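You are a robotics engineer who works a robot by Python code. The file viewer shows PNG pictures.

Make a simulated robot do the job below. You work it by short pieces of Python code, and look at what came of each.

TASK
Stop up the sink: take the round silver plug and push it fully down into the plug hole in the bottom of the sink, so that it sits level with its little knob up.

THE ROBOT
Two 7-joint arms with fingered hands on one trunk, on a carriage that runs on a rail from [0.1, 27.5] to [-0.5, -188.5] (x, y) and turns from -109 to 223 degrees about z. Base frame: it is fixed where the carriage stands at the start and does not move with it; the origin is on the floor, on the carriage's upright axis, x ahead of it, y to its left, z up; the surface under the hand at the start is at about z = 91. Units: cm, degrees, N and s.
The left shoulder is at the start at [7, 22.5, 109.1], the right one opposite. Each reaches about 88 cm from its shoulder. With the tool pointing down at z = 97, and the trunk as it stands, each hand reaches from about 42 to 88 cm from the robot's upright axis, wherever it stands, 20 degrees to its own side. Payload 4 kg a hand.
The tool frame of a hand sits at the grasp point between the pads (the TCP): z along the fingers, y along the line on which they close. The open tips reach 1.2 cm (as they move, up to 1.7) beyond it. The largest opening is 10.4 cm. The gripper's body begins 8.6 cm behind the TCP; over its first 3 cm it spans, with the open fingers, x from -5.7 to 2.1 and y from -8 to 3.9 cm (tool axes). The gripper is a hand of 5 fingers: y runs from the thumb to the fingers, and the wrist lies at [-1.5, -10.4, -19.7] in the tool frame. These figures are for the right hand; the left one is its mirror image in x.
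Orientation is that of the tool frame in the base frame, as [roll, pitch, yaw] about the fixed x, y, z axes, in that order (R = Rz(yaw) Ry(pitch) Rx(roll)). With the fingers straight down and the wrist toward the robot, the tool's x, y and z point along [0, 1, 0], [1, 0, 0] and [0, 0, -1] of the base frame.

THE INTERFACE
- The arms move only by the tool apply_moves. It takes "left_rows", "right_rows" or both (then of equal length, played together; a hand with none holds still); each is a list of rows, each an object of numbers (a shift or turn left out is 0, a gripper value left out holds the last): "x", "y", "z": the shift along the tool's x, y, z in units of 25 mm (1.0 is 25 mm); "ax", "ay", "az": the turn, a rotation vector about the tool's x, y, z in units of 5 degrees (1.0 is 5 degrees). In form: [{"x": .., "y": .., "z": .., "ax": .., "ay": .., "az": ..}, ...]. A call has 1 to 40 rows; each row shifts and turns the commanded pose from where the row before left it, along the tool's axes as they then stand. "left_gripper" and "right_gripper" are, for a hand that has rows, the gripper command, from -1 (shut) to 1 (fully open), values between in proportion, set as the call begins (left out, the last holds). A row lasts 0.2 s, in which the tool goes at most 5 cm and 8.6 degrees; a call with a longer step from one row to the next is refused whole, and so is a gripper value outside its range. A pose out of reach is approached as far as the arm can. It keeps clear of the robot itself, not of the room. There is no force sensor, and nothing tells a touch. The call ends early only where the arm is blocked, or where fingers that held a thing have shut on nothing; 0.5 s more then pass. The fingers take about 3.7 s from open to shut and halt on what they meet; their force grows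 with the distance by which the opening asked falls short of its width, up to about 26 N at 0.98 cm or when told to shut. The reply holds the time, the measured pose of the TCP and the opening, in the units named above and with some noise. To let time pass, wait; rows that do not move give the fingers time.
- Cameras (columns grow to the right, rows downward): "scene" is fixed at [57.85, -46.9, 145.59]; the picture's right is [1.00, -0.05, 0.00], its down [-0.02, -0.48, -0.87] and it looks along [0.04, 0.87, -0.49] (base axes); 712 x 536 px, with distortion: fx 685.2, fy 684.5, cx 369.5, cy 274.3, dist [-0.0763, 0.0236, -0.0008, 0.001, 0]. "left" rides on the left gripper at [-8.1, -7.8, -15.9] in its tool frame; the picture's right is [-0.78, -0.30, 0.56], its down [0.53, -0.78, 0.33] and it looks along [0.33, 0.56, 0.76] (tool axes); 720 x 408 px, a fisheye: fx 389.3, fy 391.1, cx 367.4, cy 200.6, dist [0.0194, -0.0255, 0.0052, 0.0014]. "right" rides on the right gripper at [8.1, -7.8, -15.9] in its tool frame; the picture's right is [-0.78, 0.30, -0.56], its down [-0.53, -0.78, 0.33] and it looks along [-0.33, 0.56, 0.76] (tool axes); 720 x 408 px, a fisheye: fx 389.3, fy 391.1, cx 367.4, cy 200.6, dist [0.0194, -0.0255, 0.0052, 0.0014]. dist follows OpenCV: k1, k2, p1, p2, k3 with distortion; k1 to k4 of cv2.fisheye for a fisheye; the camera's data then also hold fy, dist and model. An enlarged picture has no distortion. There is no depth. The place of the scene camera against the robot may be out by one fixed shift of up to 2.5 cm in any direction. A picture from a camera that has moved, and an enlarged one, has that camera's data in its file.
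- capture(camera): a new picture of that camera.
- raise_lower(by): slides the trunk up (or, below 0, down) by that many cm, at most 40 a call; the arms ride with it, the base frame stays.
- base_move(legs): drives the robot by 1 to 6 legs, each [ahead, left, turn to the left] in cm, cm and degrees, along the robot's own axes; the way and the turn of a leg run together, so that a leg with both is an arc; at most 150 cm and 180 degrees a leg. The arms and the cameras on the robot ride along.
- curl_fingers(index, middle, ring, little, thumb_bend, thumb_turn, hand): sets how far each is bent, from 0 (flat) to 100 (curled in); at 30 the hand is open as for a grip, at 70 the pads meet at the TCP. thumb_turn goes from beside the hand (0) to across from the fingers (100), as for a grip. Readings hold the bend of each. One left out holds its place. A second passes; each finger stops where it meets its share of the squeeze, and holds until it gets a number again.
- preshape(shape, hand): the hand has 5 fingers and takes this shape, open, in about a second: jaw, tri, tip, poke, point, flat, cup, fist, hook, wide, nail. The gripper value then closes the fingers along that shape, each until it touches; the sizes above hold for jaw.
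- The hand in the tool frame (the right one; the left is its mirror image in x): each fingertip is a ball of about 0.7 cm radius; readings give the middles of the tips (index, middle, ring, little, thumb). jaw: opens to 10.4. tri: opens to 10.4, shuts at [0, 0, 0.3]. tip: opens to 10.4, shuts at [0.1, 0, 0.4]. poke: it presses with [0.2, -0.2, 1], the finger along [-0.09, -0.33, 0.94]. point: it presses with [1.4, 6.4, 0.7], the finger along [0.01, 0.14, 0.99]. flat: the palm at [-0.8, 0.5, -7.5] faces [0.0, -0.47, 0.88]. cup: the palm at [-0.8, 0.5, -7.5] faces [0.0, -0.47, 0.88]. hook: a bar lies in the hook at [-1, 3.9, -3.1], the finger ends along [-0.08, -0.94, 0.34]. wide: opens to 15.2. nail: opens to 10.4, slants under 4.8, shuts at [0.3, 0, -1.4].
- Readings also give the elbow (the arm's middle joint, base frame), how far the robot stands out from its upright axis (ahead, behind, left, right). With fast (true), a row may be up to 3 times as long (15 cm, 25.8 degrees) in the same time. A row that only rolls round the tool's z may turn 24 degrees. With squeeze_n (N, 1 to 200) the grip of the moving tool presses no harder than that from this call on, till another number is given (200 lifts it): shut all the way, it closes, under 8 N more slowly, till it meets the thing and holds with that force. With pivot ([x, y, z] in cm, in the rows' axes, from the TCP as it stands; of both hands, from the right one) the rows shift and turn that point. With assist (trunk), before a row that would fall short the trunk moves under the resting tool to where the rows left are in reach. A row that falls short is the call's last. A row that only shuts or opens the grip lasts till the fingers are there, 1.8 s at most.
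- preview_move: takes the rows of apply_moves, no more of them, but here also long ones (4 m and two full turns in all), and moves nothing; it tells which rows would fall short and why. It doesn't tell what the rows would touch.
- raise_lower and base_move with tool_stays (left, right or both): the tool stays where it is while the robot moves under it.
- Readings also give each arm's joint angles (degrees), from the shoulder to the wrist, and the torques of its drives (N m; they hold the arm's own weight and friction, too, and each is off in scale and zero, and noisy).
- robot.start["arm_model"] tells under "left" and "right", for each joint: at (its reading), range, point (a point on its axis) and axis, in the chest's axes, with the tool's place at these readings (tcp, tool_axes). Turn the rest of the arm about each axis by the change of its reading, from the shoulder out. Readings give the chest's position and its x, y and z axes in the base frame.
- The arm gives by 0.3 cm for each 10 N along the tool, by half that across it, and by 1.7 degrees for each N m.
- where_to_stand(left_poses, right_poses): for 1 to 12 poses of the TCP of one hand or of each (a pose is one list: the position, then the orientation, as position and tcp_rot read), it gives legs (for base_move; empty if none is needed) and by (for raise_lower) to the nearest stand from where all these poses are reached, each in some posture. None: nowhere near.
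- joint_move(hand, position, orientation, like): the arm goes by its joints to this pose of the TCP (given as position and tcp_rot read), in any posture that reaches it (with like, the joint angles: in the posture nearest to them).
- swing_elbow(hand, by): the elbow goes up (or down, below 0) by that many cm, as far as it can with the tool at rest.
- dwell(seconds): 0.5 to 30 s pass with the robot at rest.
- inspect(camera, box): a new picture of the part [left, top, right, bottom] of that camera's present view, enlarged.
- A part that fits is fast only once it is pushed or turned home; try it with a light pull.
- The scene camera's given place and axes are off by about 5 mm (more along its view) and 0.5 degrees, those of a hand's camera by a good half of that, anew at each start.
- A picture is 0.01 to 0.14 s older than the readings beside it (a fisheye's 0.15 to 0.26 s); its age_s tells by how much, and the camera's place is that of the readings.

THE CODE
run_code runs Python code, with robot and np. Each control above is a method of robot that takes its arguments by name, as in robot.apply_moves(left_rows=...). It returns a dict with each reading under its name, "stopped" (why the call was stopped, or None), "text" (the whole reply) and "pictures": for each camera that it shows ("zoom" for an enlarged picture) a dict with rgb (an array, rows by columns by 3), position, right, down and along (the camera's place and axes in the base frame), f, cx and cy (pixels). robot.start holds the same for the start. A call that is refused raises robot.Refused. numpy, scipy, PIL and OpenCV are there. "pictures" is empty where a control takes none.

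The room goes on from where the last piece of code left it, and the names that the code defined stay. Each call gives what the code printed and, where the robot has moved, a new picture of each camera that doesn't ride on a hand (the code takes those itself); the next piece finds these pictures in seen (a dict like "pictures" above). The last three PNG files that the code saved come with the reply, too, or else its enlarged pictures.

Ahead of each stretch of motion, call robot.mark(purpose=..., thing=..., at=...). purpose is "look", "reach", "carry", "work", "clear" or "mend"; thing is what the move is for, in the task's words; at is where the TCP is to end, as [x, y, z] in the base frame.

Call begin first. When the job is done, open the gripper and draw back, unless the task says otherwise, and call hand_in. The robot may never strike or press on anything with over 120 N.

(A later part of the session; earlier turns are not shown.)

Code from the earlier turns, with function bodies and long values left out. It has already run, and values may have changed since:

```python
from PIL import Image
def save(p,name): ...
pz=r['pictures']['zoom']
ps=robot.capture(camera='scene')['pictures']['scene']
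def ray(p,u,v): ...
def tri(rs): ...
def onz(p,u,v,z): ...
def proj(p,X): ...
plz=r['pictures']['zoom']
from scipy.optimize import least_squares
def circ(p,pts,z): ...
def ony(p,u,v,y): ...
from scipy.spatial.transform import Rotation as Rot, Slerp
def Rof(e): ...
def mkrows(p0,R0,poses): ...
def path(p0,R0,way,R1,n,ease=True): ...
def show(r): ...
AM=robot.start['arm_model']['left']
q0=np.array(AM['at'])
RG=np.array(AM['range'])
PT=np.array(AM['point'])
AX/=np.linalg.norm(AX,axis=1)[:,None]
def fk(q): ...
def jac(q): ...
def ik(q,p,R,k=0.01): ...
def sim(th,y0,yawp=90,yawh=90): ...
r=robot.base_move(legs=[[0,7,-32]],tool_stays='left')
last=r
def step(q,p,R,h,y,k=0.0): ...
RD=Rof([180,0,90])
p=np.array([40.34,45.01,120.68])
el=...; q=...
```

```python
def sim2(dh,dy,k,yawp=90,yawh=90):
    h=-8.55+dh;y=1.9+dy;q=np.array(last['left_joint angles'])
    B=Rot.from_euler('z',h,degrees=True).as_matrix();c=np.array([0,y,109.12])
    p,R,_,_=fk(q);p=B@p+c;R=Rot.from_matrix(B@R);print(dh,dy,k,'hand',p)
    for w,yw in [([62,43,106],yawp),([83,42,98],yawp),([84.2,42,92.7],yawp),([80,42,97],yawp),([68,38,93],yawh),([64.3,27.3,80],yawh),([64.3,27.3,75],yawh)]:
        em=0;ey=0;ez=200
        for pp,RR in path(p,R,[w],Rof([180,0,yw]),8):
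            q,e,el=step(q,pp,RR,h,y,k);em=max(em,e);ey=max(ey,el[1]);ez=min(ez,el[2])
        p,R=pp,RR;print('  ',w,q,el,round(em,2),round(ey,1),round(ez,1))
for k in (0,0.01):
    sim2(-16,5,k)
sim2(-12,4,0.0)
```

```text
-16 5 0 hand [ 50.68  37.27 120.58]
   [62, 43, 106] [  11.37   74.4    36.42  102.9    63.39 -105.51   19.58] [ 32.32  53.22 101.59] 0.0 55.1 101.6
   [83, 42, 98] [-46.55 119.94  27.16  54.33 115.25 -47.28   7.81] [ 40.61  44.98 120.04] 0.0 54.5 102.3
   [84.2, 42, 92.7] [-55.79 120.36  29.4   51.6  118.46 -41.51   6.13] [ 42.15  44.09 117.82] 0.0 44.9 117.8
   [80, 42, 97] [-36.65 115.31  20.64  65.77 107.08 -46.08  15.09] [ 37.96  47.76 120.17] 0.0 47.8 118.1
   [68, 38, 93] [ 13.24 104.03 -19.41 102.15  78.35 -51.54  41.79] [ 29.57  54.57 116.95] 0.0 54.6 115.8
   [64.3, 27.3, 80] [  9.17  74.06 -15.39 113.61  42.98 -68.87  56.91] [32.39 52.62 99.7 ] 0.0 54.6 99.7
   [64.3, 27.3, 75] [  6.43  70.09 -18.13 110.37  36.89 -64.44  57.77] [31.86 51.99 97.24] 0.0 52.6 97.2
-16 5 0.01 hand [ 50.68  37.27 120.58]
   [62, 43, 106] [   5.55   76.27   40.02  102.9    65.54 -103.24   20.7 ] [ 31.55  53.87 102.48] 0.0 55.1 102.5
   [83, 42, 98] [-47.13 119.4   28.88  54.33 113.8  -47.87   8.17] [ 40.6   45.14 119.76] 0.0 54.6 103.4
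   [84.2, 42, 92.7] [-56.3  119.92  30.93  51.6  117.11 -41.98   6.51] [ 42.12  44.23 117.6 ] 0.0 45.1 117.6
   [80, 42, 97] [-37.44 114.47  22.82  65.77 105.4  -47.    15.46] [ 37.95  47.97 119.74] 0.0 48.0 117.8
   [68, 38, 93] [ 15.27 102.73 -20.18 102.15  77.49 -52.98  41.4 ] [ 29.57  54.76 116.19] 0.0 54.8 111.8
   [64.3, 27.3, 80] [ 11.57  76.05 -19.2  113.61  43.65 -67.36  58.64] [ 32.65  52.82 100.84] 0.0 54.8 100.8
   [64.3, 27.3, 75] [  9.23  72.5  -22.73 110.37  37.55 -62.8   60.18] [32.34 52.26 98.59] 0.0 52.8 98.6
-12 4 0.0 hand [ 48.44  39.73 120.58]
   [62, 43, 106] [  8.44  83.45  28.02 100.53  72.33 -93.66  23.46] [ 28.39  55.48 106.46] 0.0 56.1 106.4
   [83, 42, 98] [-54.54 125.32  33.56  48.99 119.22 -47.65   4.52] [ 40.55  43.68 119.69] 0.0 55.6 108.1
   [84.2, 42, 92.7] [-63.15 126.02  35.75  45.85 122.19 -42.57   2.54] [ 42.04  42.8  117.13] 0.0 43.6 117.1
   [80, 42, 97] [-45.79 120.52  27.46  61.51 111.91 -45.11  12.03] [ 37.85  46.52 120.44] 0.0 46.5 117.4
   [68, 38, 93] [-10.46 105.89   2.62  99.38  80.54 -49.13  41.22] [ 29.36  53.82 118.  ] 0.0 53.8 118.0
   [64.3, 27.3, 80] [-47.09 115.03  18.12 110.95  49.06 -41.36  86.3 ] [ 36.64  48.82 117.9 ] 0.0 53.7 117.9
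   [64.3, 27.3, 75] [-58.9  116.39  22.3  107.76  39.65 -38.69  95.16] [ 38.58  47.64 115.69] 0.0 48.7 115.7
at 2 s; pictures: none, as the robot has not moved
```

```python
robot.mark(purpose='reach',thing='round silver plug',at=[84.2,41.7,92.8])
r=robot.base_move(legs=[[-0.74,4.94,-15]]); show(r); print(r['text'][-80:])
r=robot.preshape(shape='tri',hand='left'); show(r); last=r
pl2=robot.capture(camera='left')['pictures']['left']; save(pl2,'left.png')
p=np.array(r['left_position']);R=Rof(r['left_tcp_rot'])
print(robot.preview_move(left_rows=mkrows(p,R,path(p,R,[[62,43.5,109],[82,42,98.5],[84.2,41.7,92.8]],RD,20)))['text'])
```

```text
stopped None
time_s 3.5
left_position [50.28, 37.79, 120.52]
left_tcp_rot [-179.8, 0.0, 74.9]
left_finger_gap 10.36
left_bend [30.0, 30.0, 30.0, 30.0, 30.0, 97.0]
left_fingertips [[-0.56, 5.86, 0.25], [1.12, 5.94, 0.37], [2.81, 6.06, 0.02], [4.33, 5.68, -2.0], [-0.01, -5.88, 0.22]]
left_joint angles [18.7, 94.9, 41.3, 104.1, 95.6, -113.0, 23.8]
left_joint torques [3.92, 13.36, 4.52, -1.75, -0.32, 0.84, 0.01]
left_elbow [29.2, 55.48, 113.66]
right_position [47.07, -16.67, 115.33]
robot x, y, heading [-0.08, 6.73, -23.9]
chest position [-0.04, 6.73, 109.04]
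: [[0.9152, -0.4029, -0.0003], [0.4029, 0.9152, 0.0003], [0.0002, -0.0004, 1.0]]
stopped None
time_s 4.4
left_position [50.26, 37.84, 120.52]
left_tcp_rot [-179.9, 0.1, 75.0]
left_finger_gap 10.22
left_bend [31.0, 30.0, 94.0, 93.0, 30.0, 97.0]
left_fingertips [[-0.74, 5.8, 0.23], [0.88, 5.94, 0.39], [2.5, -0.7, -5.31], [3.72, -0.91, -5.55], [0.01, -6.0, 0.23]]
left_joint angles [18.8, 94.9, 41.3, 104.2, 95.6, -113.0, 23.8]
left_joint torques [3.64, 14.5, 4.4, -1.87, -0.34, 0.69, -0.07]
left_elbow [29.08, 55.48, 113.5]
right_position [46.97, -16.58, 115.42]
robot x, y, heading [-0.08, 6.74, -23.9]
chest position [-0.06, 6.78, 109.04]
every row is in reach
left fingertips at the last pose, as now bent (base frame): [[90.0, 40.8, 92.5], [90.1, 42.5, 92.4], [83.5, 44.1, 98.1], [83.3, 45.3, 98.4], [78.2, 41.6, 92.7]]
at 4 s; pictures: scene, left.png
```

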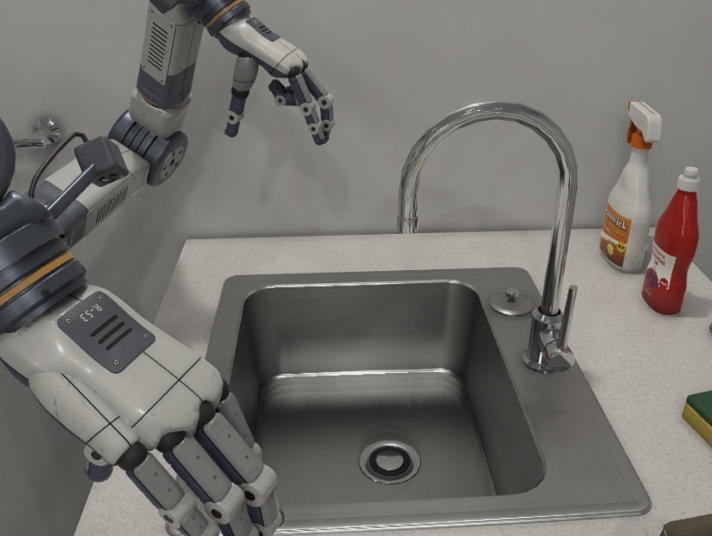

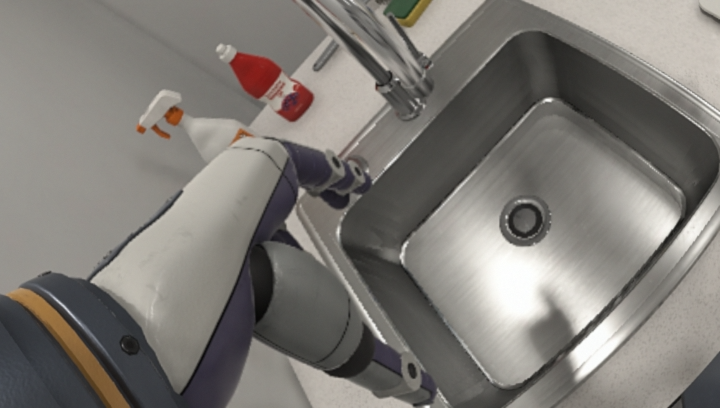

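```python
sp,err=tri([ray(pl2,383,77),ray(ps,407,231)]);print('spout',sp,err)
assert sp[1]<29
hlz2=robot.inspect(camera='left',box=[485,180,565,260])['pictures']['zoom']
poses=path(p,R,[[62,43.5,109.5],[75,44,100.5],[84.0,41.9,96.5]],RD,16)
robot.mark(purpose='reach',thing='round silver plug',at=[84.2,41.9,92.8])
r=robot.apply_moves(left_rows=mkrows(p,R,poses),left_gripper=-0.2); show(r); last=r
pl3=robot.capture(camera='left')['pictures']['left']; save(pl3,'left.png')
u,v=proj(pl3,[84.2,42,93.5])[0]; print(u,v)
z3=robot.inspect(camera='left',box=[int(u-85),int(v-85),int(u+85),int(v+85)])['pictures']['zoom']; save(z3,'z3.png')
s3=robot.inspect(camera='scene',box=[455,235,575,325])['pictures']['zoom']; save(s3,'s3.png')
```

```text
spout [ 67.39  28.36 111.3 ] [1.9296234717017549, 1.929623471701774]
stopped None
time_s 8.2
left_position [84.11, 41.8, 96.5]
left_tcp_rot [179.9, 0.0, 89.7]
left_finger_gap 4.18
left_bend [54.0, 55.0, 95.0, 96.0, 53.0, 100.0]
left_fingertips [[-0.88, 2.84, 0.45], [0.88, 2.66, 0.33], [2.49, -0.66, -5.49], [3.56, -0.86, -6.13], [-0.09, -2.85, 0.29]]
left_joint angles [-53.0, 121.9, 31.1, 50.2, 117.9, -46.2, 5.3]
left_joint torques [14.53, 9.5, 4.84, -4.27, -0.11, 0.84, -0.04]
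left_elbow [41.76, 44.14, 119.19]
right_position [46.96, -16.57, 115.43]
robot x, y, heading [-0.08, 6.74, -23.9]
chest position [0.01, 6.88, 109.03]
396.26387058328334 279.21960136025723
at 8 s; pictures: scene, left.png, z3.png, s3.png
```

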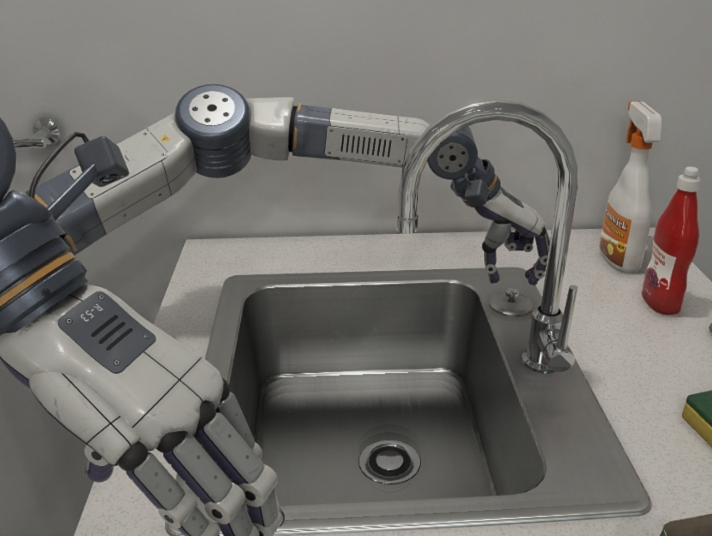

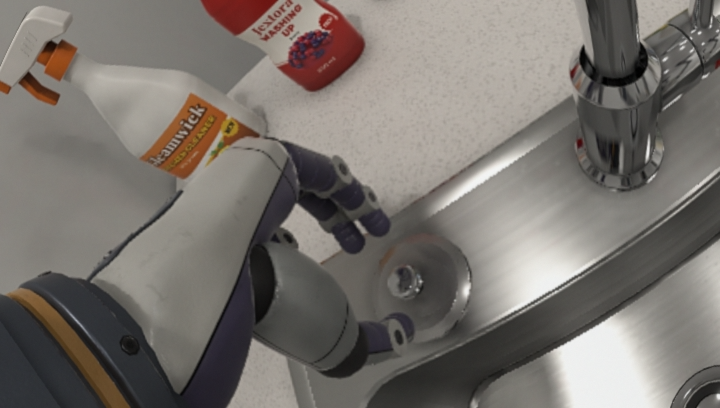

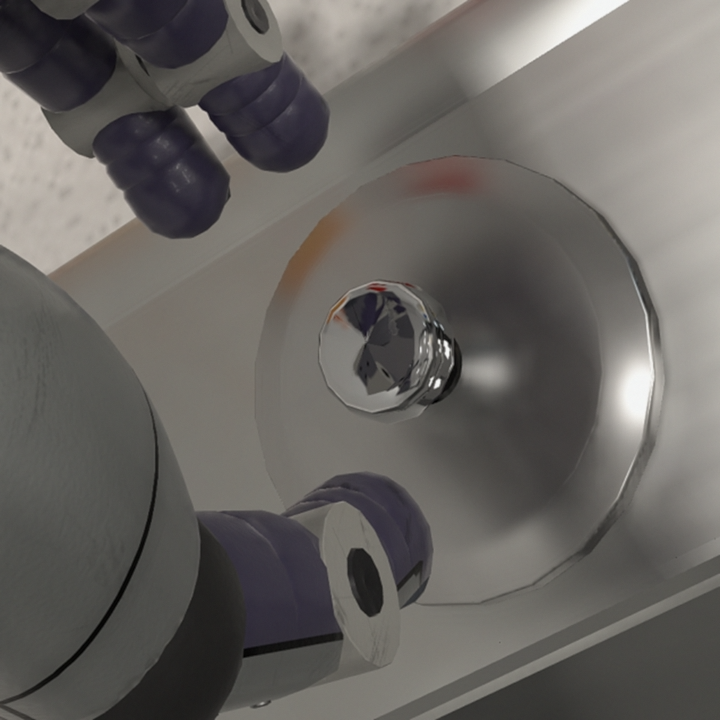

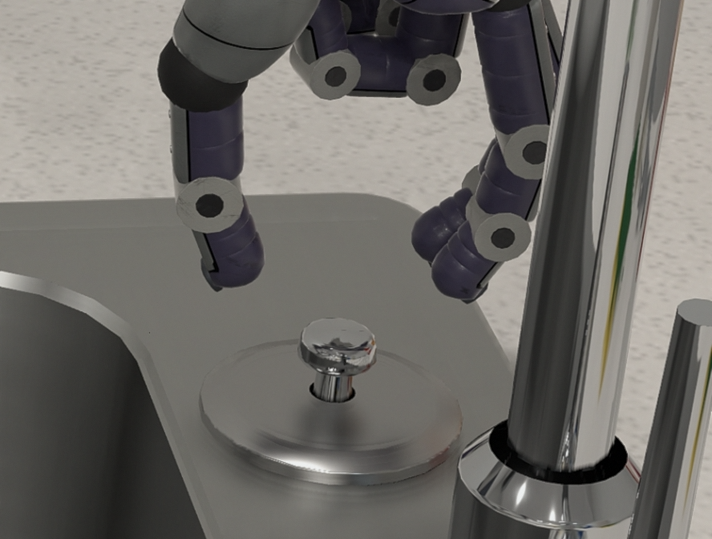

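```python
p=np.array(last['left_position']);R=Rof(last['left_tcp_rot'])
tips=p+R.apply(last['left_fingertips']);print(tips)
print('proj z3',proj(z3,tips[[0,1,4]]));print('proj s3',proj(s3,tips[[0,1,4]]))
print('index',tri([ray(z3,279,122),ray(s3,457,273)]))
print('middle',tri([ray(z3,178,187),ray(s3,438,236)]))
print('thumb',tri([ray(z3,368,540),ray(s3,235,260)]))
print('knob top',tri([ray(z3,371,346),ray(s3,338,334)]),tri([ray(z3,371,346),ray(plz,308,321)]))
for z in (92.3,92.7): print(circ(z3,[(319,352),(380,281),(425,340),(370,414)],z))
for z in (90.3,90.6,90.9): print(z,circ(z3,[(254,390),(455,155),(655,370),(470,603),(310,230),(595,212),(600,533)],z),circ(s3,[(200,398),(310,338),(462,420),(340,474)],z))
print('knob levels',[ony(pz,u,v,41.95) for u,v in [(333,200),(332,209),(331,228),(326,272)]])
print('spout in pl2',proj(pl2,[[66.1,27.2,110],[66.1,27.2,116],[75,27.2,125],[85.3,27.2,110],[85.3,27.2,98]]))
Image.fromarray(pl2['rgb'][0:160,260:480]).resize((880,640),Image.LANCZOS).save('a.png'); save(hlz2,'b.png')
```

```text
[[ 86.95  40.91  96.05]
 [ 86.78  42.67  96.17]
 [ 83.45  44.29 101.99]
 [ 83.26  45.36 102.63]
 [ 81.26  41.72  96.21]]
proj z3 [[253.05  89.59]
 [154.68 162.22]
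 [338.44 504.8 ]]
proj s3 [[469.96 235.77]
 [446.04 198.64]
 [241.4  220.44]]
index (array([86.92, 41.21, 94.86]), [0.0929246708994084, 0.09292467089943462])
middle (array([86.91, 43.1 , 94.89]), [0.0974089352966304, 0.09740893529662245])
thumb (array([81.25, 42.21, 94.76]), [0.0829864763613915, 0.08298647636139245])
knob top (array([84.27, 42.15, 92.53]), [0.0463355990704797, 0.04633559907048385]) (array([84.17, 41.99, 92.83]), [0.03723402098036489, 0.037234020980356296])
(array([84.41, 42.26,  0.95]), np.float64(0.045375171529605574))
(array([84.24, 42.09,  0.93]), np.float64(0.04447487047434484))
90.3 (array([84.34, 42.15,  3.55]), np.float64(0.03463394929027652)) (array([84.27, 42.28,  3.41]), np.float64(0.0213589961854872))
90.6 (array([84.23, 42.03,  3.5 ]), np.float64(0.03416507814601255)) (array([84.13, 41.79,  3.39]), np.float64(0.02124310362602655))
90.9 (array([84.11, 41.92,  3.45]), np.float64(0.03369620699915554)) (array([83.99, 41.31,  3.38]), np.float64(0.02112721107226667))
knob levels [array([84.16, 41.95, 92.63]), array([84.16, 41.95, 92.43]), array([84.19, 41.95, 91.98]), array([84.19, 41.95, 90.96])]
spout in pl2 [[424.09  90.76]
 [391.42  52.26]
 [283.38 -36.76]
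 [335.83  29.9 ]
 [384.48  79.44]]
at 8 s; pictures: a.png, b.png
```

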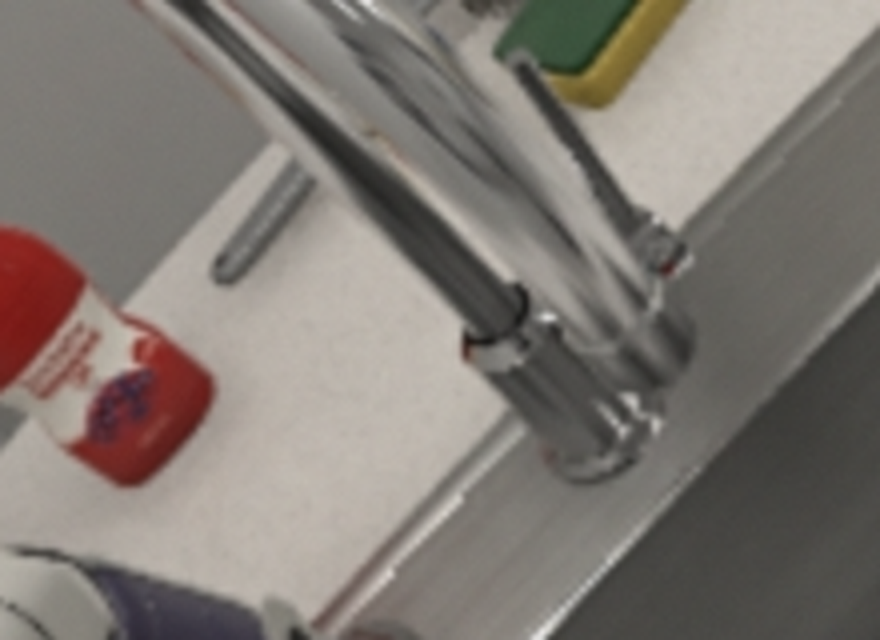

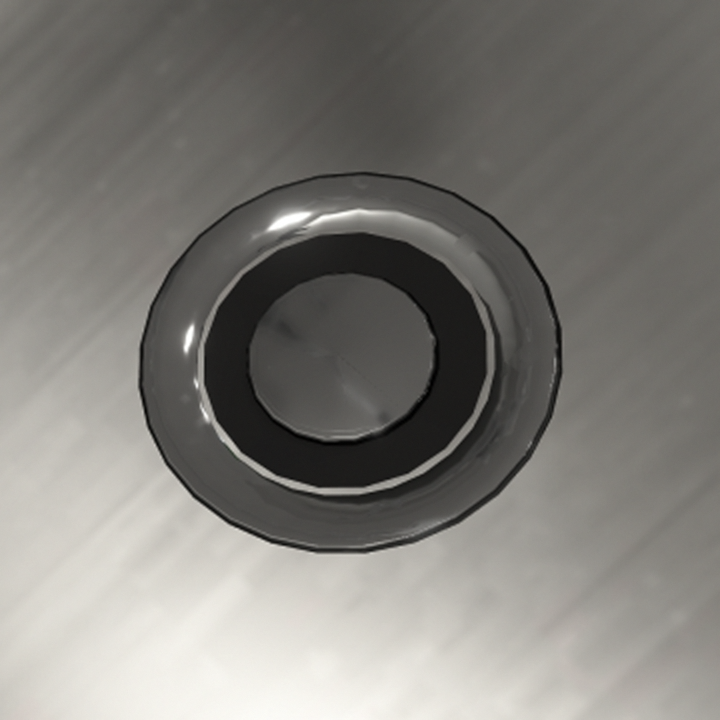

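```python
robot.mark(purpose='reach',thing='round silver plug',at=[84.17,41.8,93.65])
r=robot.apply_moves(left_rows=mkrows(p,R,path(p,R,[[84.17,41.8,93.65]],R,4)),left_gripper=-0.35); show(r); last=r
z4=robot.inspect(camera='left',box=[300,190,470,360])['pictures']['zoom']; save(z4,'z3.png')
s4=robot.inspect(camera='scene',box=[470,265,560,335])['pictures']['zoom']; save(s4,'s3.png')
```

```text
stopped None
time_s 9.4
left_position [83.98, 41.73, 93.63]
left_tcp_rot [179.9, 0.0, 89.7]
left_finger_gap 3.23
left_bend [56.0, 57.0, 95.0, 96.0, 57.0, 100.0]
left_fingertips [[-0.87, 2.42, 0.5], [0.9, 2.38, 0.44], [2.49, -0.66, -5.49], [3.72, -0.84, -6.24], [0.04, -2.37, 0.34]]
left_joint angles [-55.7, 121.2, 31.1, 51.5, 117.7, -42.8, 6.2]
left_joint torques [14.94, 8.78, 5.17, -4.11, -0.16, 0.83, -0.04]
left_elbow [42.07, 44.02, 118.37]
right_position [46.98, -16.59, 115.41]
robot x, y, heading [-0.08, 6.74, -23.9]
chest position [0.03, 6.88, 109.03]
at 9 s; pictures: scene, z3.png, s3.png
```

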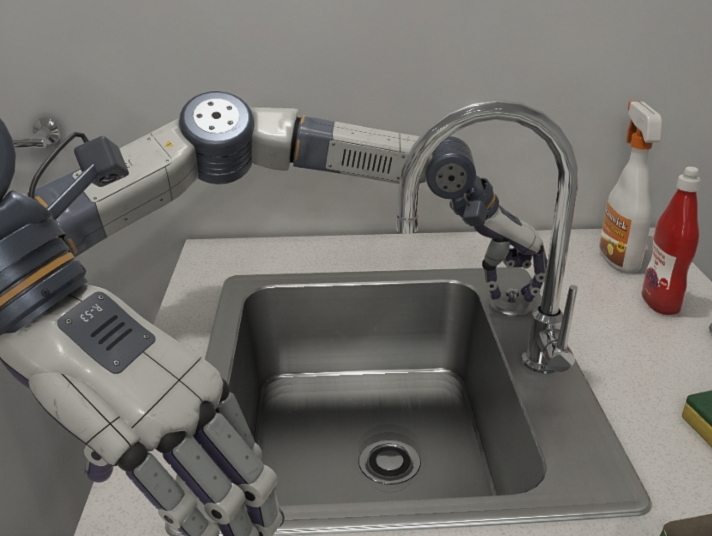

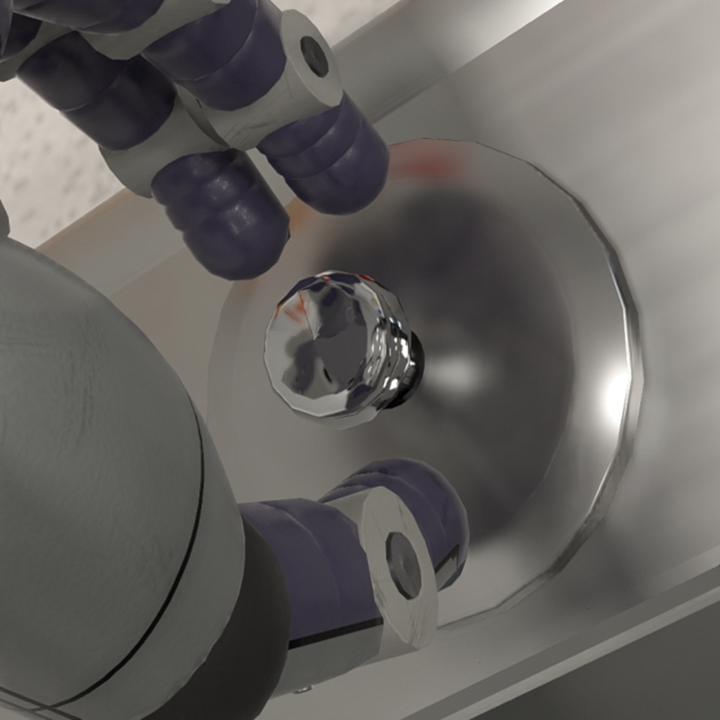

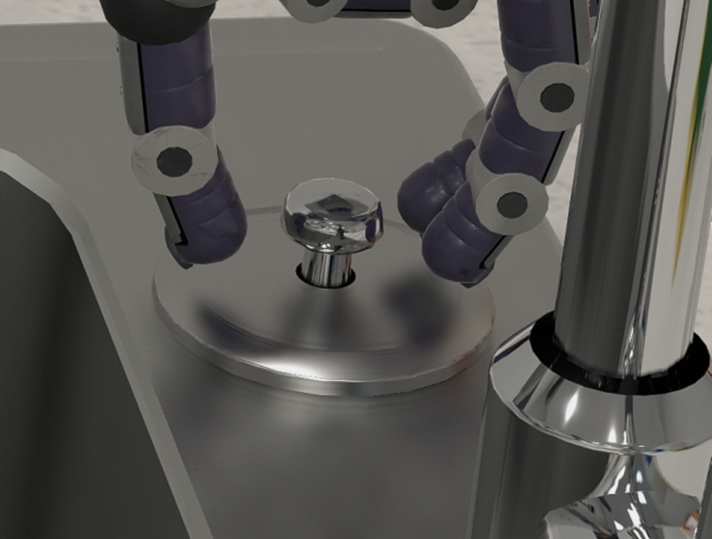

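```python
print('index',tri([ray(z4,333,160),ray(s4,457,247)]),'middle',tri([ray(z4,236,226),ray(s4,431,203)]),'thumb',tri([ray(z4,396,533),ray(s4,209,228)]),'knob',tri([ray(z4,318,345),ray(s4,333,200)]))
robot.mark(purpose='reach',thing='round silver plug',at=[84.0,41.75,93.65])
r=robot.apply_moves(left_rows=[{}],left_gripper=-1,squeeze_n=10); show(r); last=r
z5=robot.inspect(camera='left',box=[300,190,470,360])['pictures']['zoom']; save(z5,'z3.png')
s5=robot.inspect(camera='scene',box=[470,265,560,335])['pictures']['zoom']; save(s5,'s3.png')
```

```text
index (array([86.6 , 41.07, 92.07]), [0.11482752626768584, 0.11482752626767673]) middle (array([86.57, 42.92, 92.01]), [0.13903532609446123, 0.13903532609444452]) thumb (array([81.73, 42.27, 91.85]), [0.07012340755046298, 0.07012340755044173]) knob (array([84.18, 42.08, 92.55]), [0.02399781633039501, 0.023997816330381987])
stopped None
time_s 11.2
left_position [83.97, 41.74, 93.62]
left_tcp_rot [179.9, 0.0, 89.7]
left_finger_gap 1.37
left_bend [67.0, 66.0, 99.0, 100.0, 64.0, 100.0]
left_fingertips [[-1.03, 1.13, 0.47], [0.77, 1.29, 0.35], [2.38, -0.63, -6.14], [3.56, -0.83, -6.67], [0.0, -1.48, 0.29]]
left_joint angles [-55.7, 121.2, 31.1, 51.5, 117.7, -42.8, 6.2]
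left_joint torques [14.46, 9.8, 5.48, -4.66, -0.04, 0.78, 0.01]
left_elbow [41.67, 43.83, 118.07]
right_position [46.98, -16.58, 115.41]
robot x, y, heading [-0.08, 6.74, -23.9]
chest position [0.03, 6.88, 109.03]
at 11 s; pictures: scene, z3.png, s3.png
```

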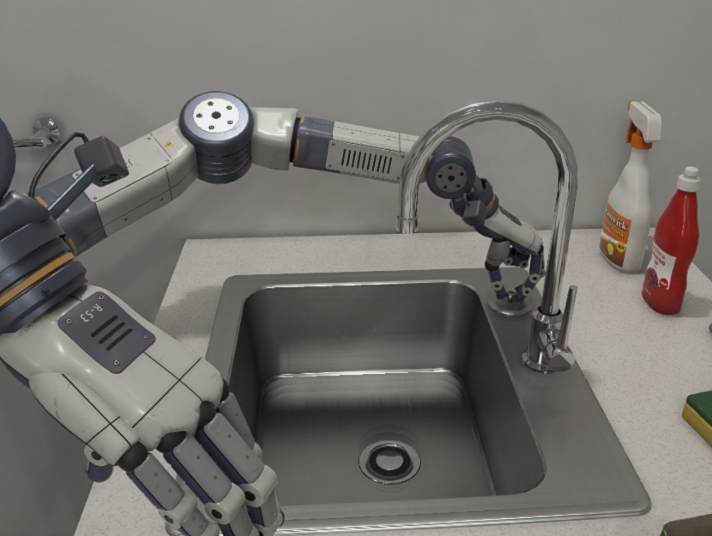

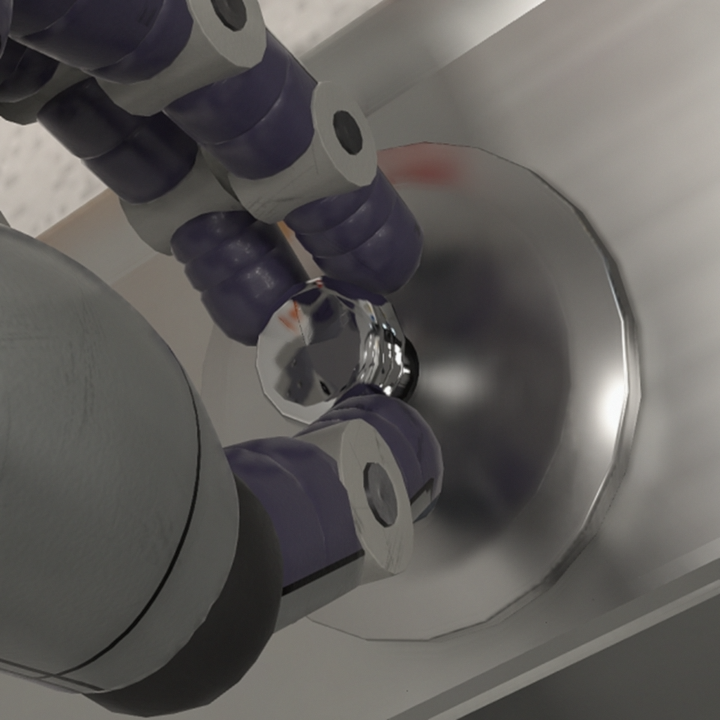

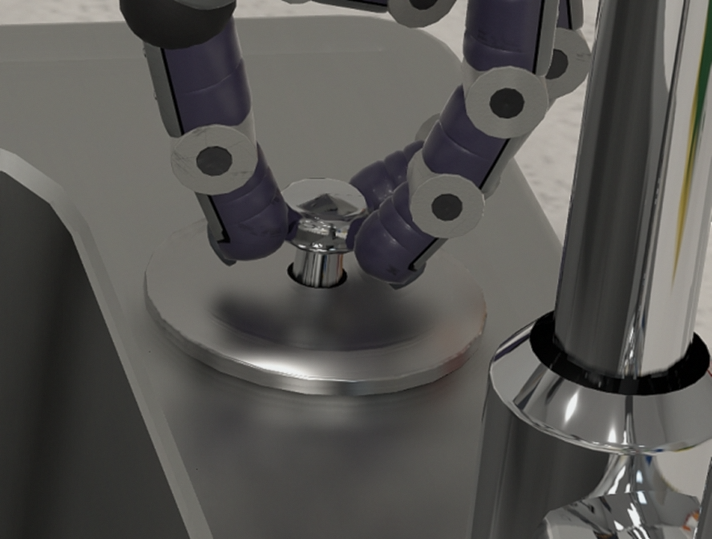

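```python
p=np.array(last['left_position']);R=Rof(last['left_tcp_rot'])
H,Y=-23.77,6.85
way=[[83.4,41.9,96],[77,42.3,96],[69,41.5,91],[65,33.5,83.5],[64.3,27.3,79.5]]
for yaw in (90,75,60):
  R1=Rof([180,0,yaw])
  poses=path(p,R,way,R1,18)
  for k in (0,0.01):
    q=np.array(last['left_joint angles']);print(yaw,k)
    for i,(pp,RR) in enumerate(poses):
        q,e,el=step(q,pp,RR,H,Y,k)
        if i%3==2 and i>6: print('  ',pp,q,el,'cam',pp+RR.apply([-8.1,-7.8,-15.9]))
    q,e,el=step(q,np.array([64.3,27.3,75]),RR,H,Y,k);print('   end',q,el)
  print(robot.preview_move(left_rows=mkrows(p,R,poses+[([64.3,27.3,74],R1)]))['text'][:200])
```

```text
90 0
   [68.82 41.43 90.78] [ 13.08 102.64 -22.81  97.23  80.19 -47.1   35.84] [ 29.17  55.03 116.04] cam [ 60.98  33.35 106.67]
   [65.64 36.09 85.44] [ 10.57  99.58 -25.29 108.21  64.02 -46.98  54.17] [ 29.86  55.07 114.18] cam [ 57.82  28.   101.34]
   [64.53 30.61 81.48] [ 10.2   84.03 -20.08 112.3   49.75 -60.46  58.24] [ 31.45  54.46 105.29] cam [56.72 22.52 97.38]
   [64.3 27.3 79.5] [ 14.58  74.48 -22.18 112.88  42.77 -67.64  57.99] [ 32.5   52.7  100.07] cam [56.5 19.2 95.4]
   end [ 11.73  71.26 -24.5  109.91  37.36 -63.51  59.2 ] [32.15 52.17 98.02]
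90 0.01
   [68.82 41.43 90.78] [ 13.47 102.43 -22.99  97.23  80.03 -47.33  35.78] [ 29.16  55.06 115.92] cam [ 60.98  33.35 106.67]
   [65.64 36.09 85.44] [ 11.25  99.34 -25.76 108.21  63.95 -47.23  54.  ] [ 29.83  55.11 114.04] cam [ 57.82  28.   101.34]
   [64.53 30.61 81.48] [ 11.04  84.25 -21.09 112.3   49.81 -60.26  58.44] [ 31.48  54.46 105.43] cam [56.72 22.52 97.38]
   [64.3 27.3 79.5] [ 15.33  74.95 -23.27 112.88  42.93 -67.27  58.42] [ 32.57  52.75 100.35] cam [56.5 19.2 95.4]
   end [ 12.5   71.78 -25.67 109.91  37.51 -63.14  59.74] [32.26 52.22 98.32]
every row is in reach
left fingertips at the last pose, as now bent (base frame): [[65.5, 26.3, 73.7], [65.7, 28.1, 73.7], [63.7, 29.7, 80.2], [63.6, 30.9, 80.8], [62.9, 27.3, 73.8]]
75 0
   [68.82 41.43 90.78] [ -4.3   74.24  22.84  95.24  65.73 -73.2   14.88] [ 29.85  54.27 100.51] cam [ 59.99  34.44 106.67]
   [65.64 36.09 85.44] [ -9.08  67.56  21.59 105.79  58.59 -71.58  20.09] [28.16 53.68 96.68] cam [ 56.45  29.61 101.34]
   [64.53 30.61 81.48] [ -3.98  65.89   8.72 109.84  52.45 -68.23  26.62] [28.97 52.72 95.4 ] cam [55.05 24.56 97.38]
   [64.3 27.3 79.5] [  2.08  63.07   0.15 110.52  48.   -68.34  28.93] [30.03 51.33 93.8 ] cam [54.67 21.49 95.4 ]
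   end [ -0.13  59.73  -2.2  107.59  43.76 -63.49  28.09] [29.09 50.67 91.91]
75 0.01
   [68.82 41.43 90.78] [ -4.78  74.54  22.98  95.24  65.99 -72.88  15.03] [ 29.81  54.34 100.68] cam [ 59.99  34.44 106.67]
   [65.64 36.09 85.44] [ -9.82  68.26  21.65 105.78  59.01 -70.9   20.53] [28.13 53.85 97.07] cam [ 56.45  29.61 101.34]
   [64.53 30.61 81.48] [ -4.54  67.39   8.07 109.84  53.08 -66.95  27.67] [29.05 53.06 96.19] cam [55.05 24.56 97.38]
   [64.3 27.3 79.5] [  2.12  64.95  -1.32 110.52  48.72 -66.85  30.36] [30.2  51.77 94.76] cam [54.67 21.49 95.4 ]
   end [  0.08  61.63  -3.89 107.59  44.38 -62.08  29.72] [29.35 51.13 92.84]
every row is in reach
left fingertips at the last pose, as now bent (base frame): [[65.1, 26.1, 73.7], [65.8, 27.8, 73.7], [64.3, 29.8, 80.2], [64.5, 31.0, 80.8], [62.9, 27.7, 73.8]]
60 0
   [68.82 41.43 90.78] [ -7.01  75.98  24.2   92.79  72.77 -70.26   5.59] [ 29.68  54.63 101.51] cam [ 59.16  35.65 106.67]
   [65.64 36.09 85.44] [-11.11  69.18  23.12 102.52  67.94 -67.9    6.32] [28.05 54.11 97.62] cam [ 55.4   31.44 101.34]
   [64.53 30.61 81.48] [ -6.06  68.45  10.15 106.05  64.64 -62.46   9.12] [28.89 53.41 96.82] cam [53.9  26.93 97.38]
   [64.3 27.3 79.5] [  0.77  66.24   0.87 106.51  61.62 -61.52   9.75] [30.02 52.23 95.48] cam [53.5  24.19 95.4 ]
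   end [ -0.7   62.69  -1.83 103.61  58.04 -57.2    7.96] [29.29 51.51 93.44]
60 0.01
   [68.82 41.43 90.78] [ -6.88  75.9   24.15  92.79  72.7  -70.34   5.56] [ 29.68  54.61 101.47] cam [ 59.16  35.65 106.67]
   [65.64 36.09 85.44] [-11.17  69.23  23.13 102.52  67.97 -67.85   6.35] [28.04 54.12 97.65] cam [ 55.4   31.44 101.34]
   [64.53 30.61 81.48] [ -6.21  68.75  10.04 106.05  64.79 -62.17   9.28] [28.9  53.47 96.98] cam [53.9  26.93 97.38]
   [64.3 27.3 79.5] [  0.75  66.87   0.38 106.51  61.9  -60.94  10.11] [30.07 52.36 95.8 ] cam [53.5  24.19 95.4 ]
   end [ -0.65  63.35  -2.44 103.61  58.31 -56.61   8.41] [29.38 51.66 93.77]
every row is in reach
left fingertips at the last pose, as now bent (base frame): [[64.8, 25.9, 73.7], [65.9, 27.3, 73.7], [65.0, 29.7, 80.2], [65.5, 30.8, 80.8], [63.0, 28.0, 73.8]]
at 11 s; pictures: scene
```

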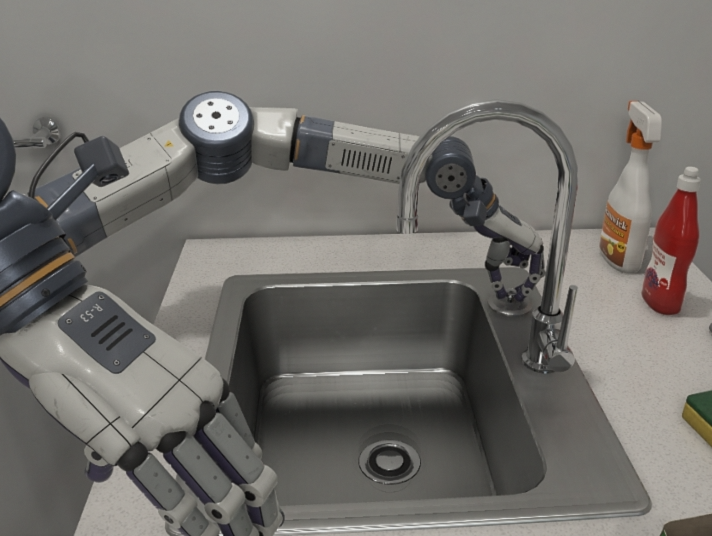

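```python
ways={'A':[[83.4,41.9,96],[77,42.3,96],[69,41.5,91],[65,33.5,83.5],[64.3,27.3,79.5]],
'B':[[83.4,41.9,95.8],[77,42.5,95.8],[72,42.3,91.5],[69.5,38,84],[64.3,27.3,79.5]]}
for n,way in ways.items():
 for yaw in (85,90,97,105):
  R1=Rof([180,0,yaw]);poses=path(p,R,way,R1,30)
  for k in (0,0.03):
    q=np.array(last['left_joint angles']);zs=[];dm=99
    for i,(pp,RR) in enumerate(poses):
        q,e,el=step(q,pp,RR,H,Y,k);zs.append(el[2])
        c=pp+RR.apply([-8.1,-7.8,-15.9]);dm=min(dm,np.linalg.norm(c-[66.1,27.2,max(c[2],110.5)]))
    q,e,el=step(q,np.array([64.3,27.3,75.5]),RR,H,Y,k);print(n,yaw,k,q,el,round(min(zs),1),round(dm,1))
```

```text
A 85 0 [  2.28  60.05  -5.43 109.72  37.02 -68.68  41.64] [29.75 50.42 92.07] 93.7 7.1
A 85 0.03 [  4.4   66.25 -12.12 109.72  39.05 -64.59  47.33] [30.72 51.72 95.23] 96.9 7.1
A 90 0 [ 12.28  71.85 -24.68 110.3   38.01 -63.81  59.29] [32.23 52.26 98.38] 100.2 6.9
A 90 0.03 [  6.78  66.44 -15.16 110.3   36.32 -67.49  53.98] [31.22 51.51 95.37] 96.9 6.9
A 97 0 [ 15.15  70.26 -27.07 110.76  34.79 -69.55  66.43] [32.77 51.63 97.67] 99.3 6.6
A 97 0.03 [ 16.63  71.18 -29.26 110.76  35.14 -68.92  67.39] [32.96 51.74 98.22] 99.8 6.6
A 105 0 [ 14.54  65.07 -23.47 110.78  30.33 -78.18  70.49] [32.85 50.29 95.  ] 96.4 6.1
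A 105 0.03 [ 19.63  68.91 -31.41 110.78  32.32 -75.81  74.49] [33.64 50.87 97.25] 98.6 6.1
B 85 0 [  4.5   66.42 -12.34 109.72  39.1  -64.47  47.49] [30.75 51.75 95.32] 97.2 7.4
B 85 0.03 [  6.63  69.51 -16.76 109.72  39.98 -62.33  50.4 ] [31.28 52.24 96.98] 98.8 7.4
B 90 0 [  9.31  69.45 -19.91 110.3   37.29 -65.48  56.89] [31.77 51.97 97.02] 98.8 7.2
B 90 0.03 [  8.55  68.67 -18.57 110.3   37.04 -66.02  56.12] [31.62 51.86 96.58] 98.2 7.2
B 97 0 [-55.6  113.23  20.32 110.76  40.04 -46.33 100.92] [ 39.53  47.86 115.51] 111.9 6.9
B 97 0.03 [ 12.91  68.6  -23.6  110.76  34.14 -70.65  64.73] [32.44 51.42 96.71] 98.2 6.9
B 105 0 [-56.72 116.75  20.49 110.78  42.12 -51.   109.59] [ 40.71  46.34 116.29] 114.5 6.6
B 105 0.03 [-54.63 119.73  16.29 110.77  42.14 -48.78 112.81] [ 41.22  45.24 117.6 ] 112.7 6.6
at 11 s; pictures: none, as the robot has not moved
```

```python
R1=Rof([180,0,104]);poses=path(p,R,ways['B'],R1,18)
i=[j for j,(a,b) in enumerate(poses) if a[2]<83.6][0];print(poses[i][0],poses[i][1].as_euler('xyz',degrees=True))
Rm=poses[i][1]
poses=path(p,R,ways['B'][:3]+[poses[i][0]],Rm,14)
robot.mark(purpose='carry',thing='round silver plug',at=[64.3,27.3,76.5])
r=robot.apply_moves(left_rows=mkrows(p,R,poses)); show(r); last=r
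pl6=robot.capture(camera='left')['pictures']['left']; save(pl6,'left.png')
z6=robot.inspect(camera='left',box=[300,190,470,360])['pictures']['zoom']; save(z6,'z3.png')
u,v=proj(ps,np.array(r['left_position'])-[0,0,2.5])[0]
s6=robot.inspect(camera='scene',box=[int(u-45),int(v-35),int(u+45),int(v+35)])['pictures']['zoom']; save(s6,'s3.png')
```

```text
[68.71 36.51 82.85] [179.97   0.    99.97]
stopped None
time_s 14.4
left_position [68.85, 36.39, 82.88]
left_tcp_rot [-179.8, -0.3, 100.0]
left_finger_gap 1.33
left_bend [67.0, 66.0, 100.0, 100.0, 63.0, 100.0]
left_fingertips [[-0.9, 1.05, 0.49], [0.69, 1.25, 0.28], [2.5, -0.4, -6.51], [3.69, -0.39, -6.98], [0.0, -1.48, 0.29]]
left_joint angles [-28.7, 102.6, 7.8, 101.6, 59.8, -47.1, 69.0]
left_joint torques [9.63, 13.19, 7.46, -1.74, -0.55, 0.4, -0.01]
left_elbow [33.88, 52.84, 114.84]
right_position [46.99, -16.6, 115.41]
robot x, y, heading [-0.08, 6.74, -23.9]
chest position [0.04, 6.86, 109.03]
at 14 s; pictures: scene, left.png, z3.png, s3.png
```

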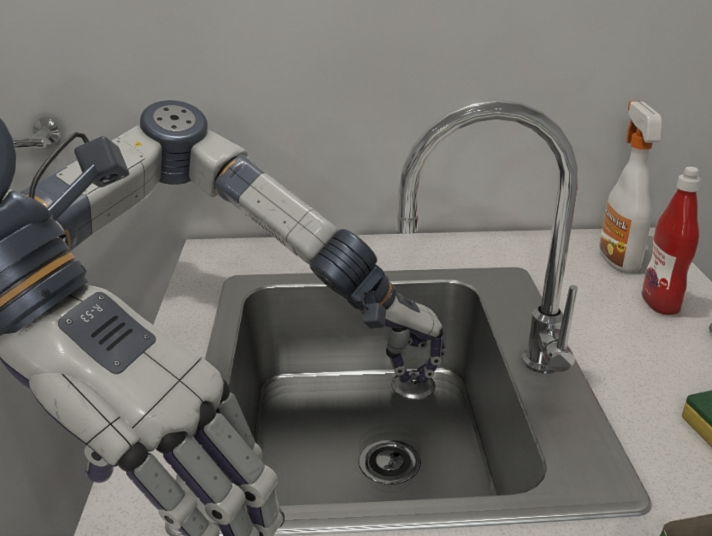

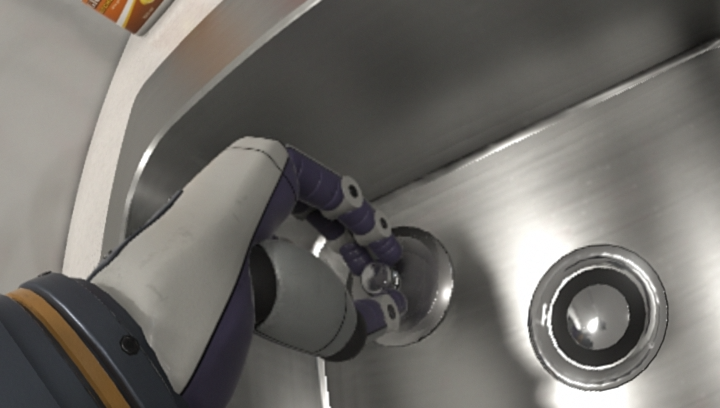

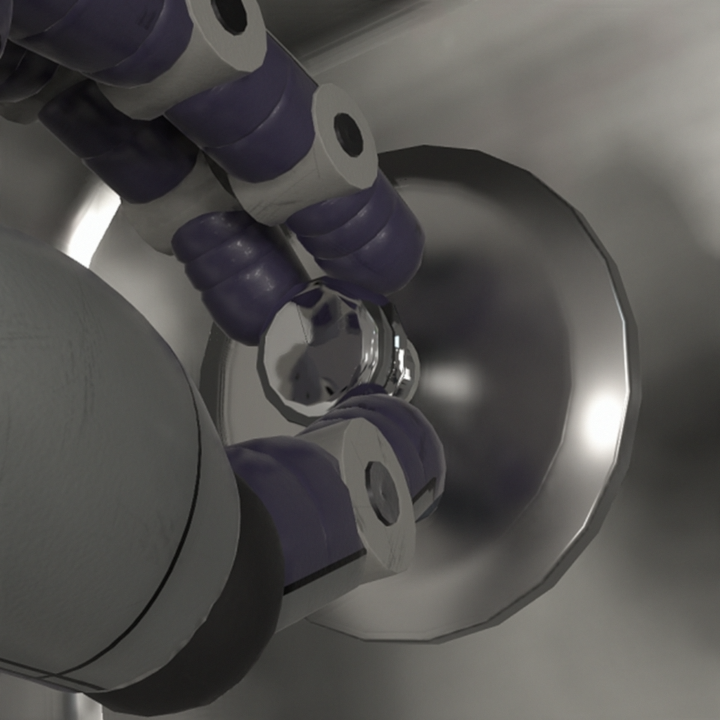

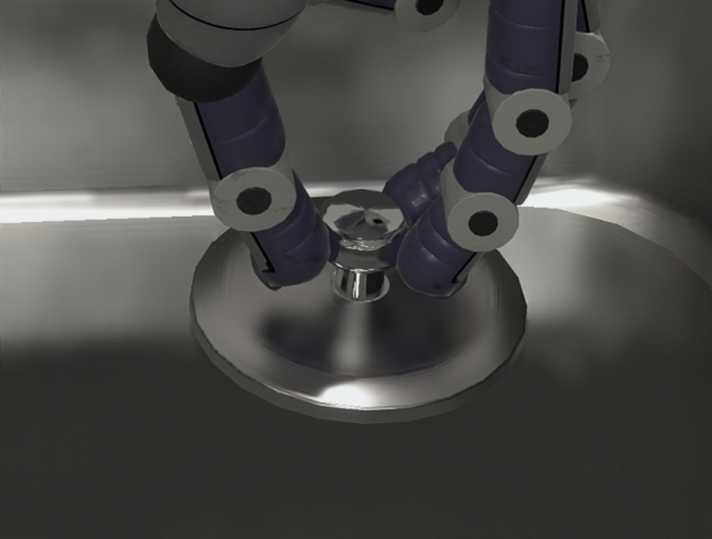

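```python
h6=robot.inspect(camera='left',box=[513,232,683,402])['pictures']['zoom']; save(h6,'a.png')
hs6=robot.inspect(camera='scene',box=[345,428,435,496])['pictures']['zoom']; save(hs6,'b.png')
def fitc(obs,x0,tilt=True):
    rs=[ray(p_,u,v) for p_,pts in obs for u,v in pts]
    O=np.array([a for a,b in rs]);D=np.array([b for a,b in rs])
    def f(x):
        n=np.array([x[4],x[5],1.]) if tilt else np.array([0,0,1.]);n/=np.linalg.norm(n)
        t=((x[:3]-O)@n)/(D@n);P=O+D*t[:,None]
        return np.r_[np.linalg.norm(P-x[:3],axis=1)-x[3],1e-3*x[4:]]
    s=least_squares(f,list(x0)+[0,0]);return s.x[:4],np.degrees(s.x[4:]),s.fun.std()
print(fitc([(z6,[(420,145),(478,151),(580,215),(622,320),(615,440),(585,520),(490,615),(385,638),(201,400),(213,325)]),(s6,[(191,305),(212,245),(510,272),(526,320),(490,375),(365,410),(290,400),(215,355)])],[68.7,36.6,80,3.4]))
print('knob',tri([ray(z6,312,347),ray(s6,362,213)]),'foot',tri([ray(z6,384,372),ray(s6,360,283)]))
```

```text
(array([68.82, 37.01, 79.29,  3.47]), array([ 0.01, -1.17]), np.float64(0.07352018330666547))
knob (array([68.91, 37.2 , 81.3 ]), [0.008980388763220928, 0.008980388763247919]) foot (array([68.87, 37.11, 79.57]), [0.042303153345550557, 0.04230315334554151])
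at 14 s; pictures: a.png, b.png
```

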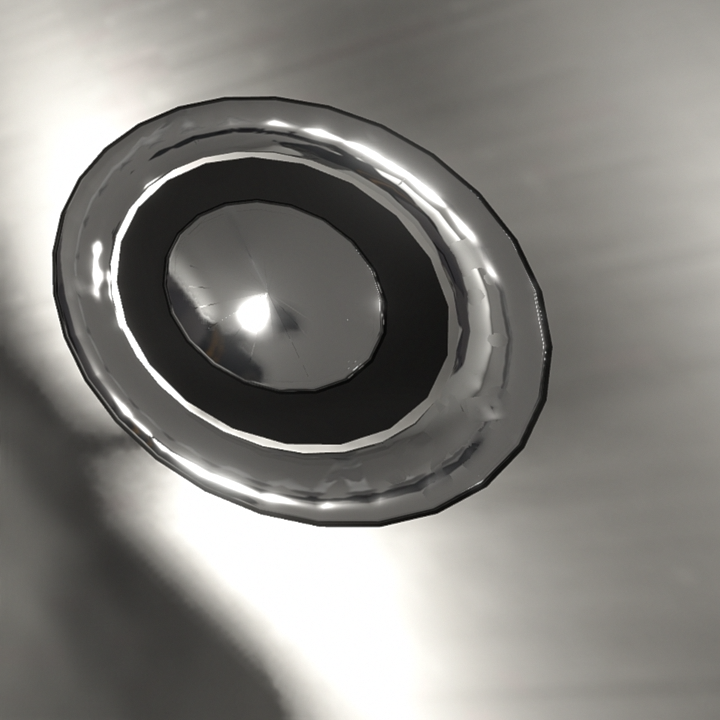

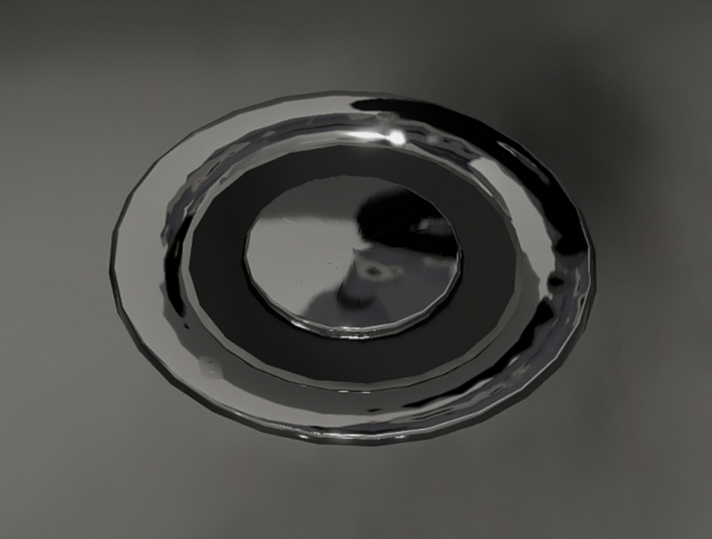

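```python
o=fitc([(h6,[(54,270),(105,148),(180,106),(255,97),(330,110),(470,187),(535,287),(548,360),(486,485),(380,524),(270,516),(135,440),(72,345)]),(hs6,[(112,265),(160,160),(260,103),(350,92),(450,107),(540,162),(592,265),(555,355),(450,425),(355,438),(250,421),(150,352)])],[64.3,27.3,73,4.6]);print('outer',o)
b=fitc([(h6,[(117,275),(150,191),(200,165),(262,157),(330,173),(405,230),(448,325),(425,400),(335,444),(240,434),(160,375)]),(hs6,[(189,262),(225,186),(290,151),(350,144),(420,155),(490,198),(516,265),(480,335),(355,383),(232,340)])],[64.3,27.3,73,3]);print('black',b)
c=fitc([(h6,[(169,275),(195,220),(255,203),(330,224),(381,305),(355,372),(295,388),(220,366)]),(hs6,[(247,255),(280,196),(350,176),(425,197),(459,255),(425,310),(352,330),(280,308)])],[64.3,27.3,73,2]);print('inner',c)
print('apex',tri([ray(h6,268,290),ray(hs6,354,249)]))
p=np.array(last['left_position']);R=Rof(last['left_tcp_rot'])
pc=np.array([68.82,37.01,79.29])
tgt=p+(b[0][:3]-pc);print(tgt)
for yaw in (100,104):
  q=np.array(last['left_joint angles'])
  for pp,RR in path(p,R,[[tgt[0],tgt[1],78.7],[tgt[0],tgt[1],75.5]],Rof([180,0,yaw]),12): q,e,el=step(q,pp,RR,H,Y,0)
  print(q,el)
```

```text
outer (array([64.17, 26.94, 73.15,  4.55]), array([1.4, 0.8]), np.float64(0.20435533807969467))
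black (array([64.17, 26.96, 73.07,  3.1 ]), array([-0.32,  0.49]), np.float64(0.20941138190926875))
inner (array([64.18, 26.89, 73.34,  2.01]), array([0.97, 0.45]), np.float64(0.2088804255961563))
apex (array([64.24, 26.9 , 73.36]), [0.29591440112074396, 0.2959144011207409])
[64.2  26.34 76.66]
[-56.97 116.23  21.05 111.14  40.71 -48.68 106.12] [ 40.59  46.54 116.1 ]
[-57.79 117.62  21.7  111.08  41.98 -51.24 109.86] [ 41.1   45.88 116.3 ]
at 14 s; pictures: none, as the robot has not moved
```

```python
RH=Rof([180,0,100])
robot.mark(purpose='carry',thing='round silver plug',at=[64.2,26.35,76.9])
r=robot.apply_moves(left_rows=mkrows(p,R,path(p,R,[[64.9,27.9,80.0],[64.2,26.4,78.8]],RH,7))); show(r); last=r
z7=robot.inspect(camera='left',box=[320,200,500,380])['pictures']['zoom']; save(z7,'z3.png')
s7=robot.inspect(camera='scene',box=[340,418,440,493])['pictures']['zoom']; save(s7,'s3.png')
pr7=robot.capture(camera='right')['pictures']['right']; save(pr7,'right.png'); print(proj(pr7,[64.2,27,75]))
```

```text
stopped None
time_s 16.4
left_position [64.03, 26.5, 78.77]
left_tcp_rot [-179.7, 0.3, 100.0]
left_finger_gap 1.33
left_bend [67.0, 66.0, 100.0, 100.0, 63.0, 100.0]
left_fingertips [[-0.9, 1.05, 0.49], [0.69, 1.25, 0.28], [2.5, -0.4, -6.51], [3.69, -0.39, -6.98], [0.0, -1.48, 0.29]]
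left_joint angles [-48.9, 113.9, 19.1, 113.4, 46.3, -50.8, 99.5]
left_joint torques [11.54, 8.51, 5.97, -1.84, -0.56, 0.05, -0.04]
left_elbow [38.92, 48.16, 117.16]
right_position [46.97, -16.57, 115.42]
robot x, y, heading [-0.08, 6.74, -23.9]
chest position [0.03, 6.88, 109.04]
[[-44.86 155.32]]
at 16 s; pictures: scene, z3.png, s3.png, right.png
```

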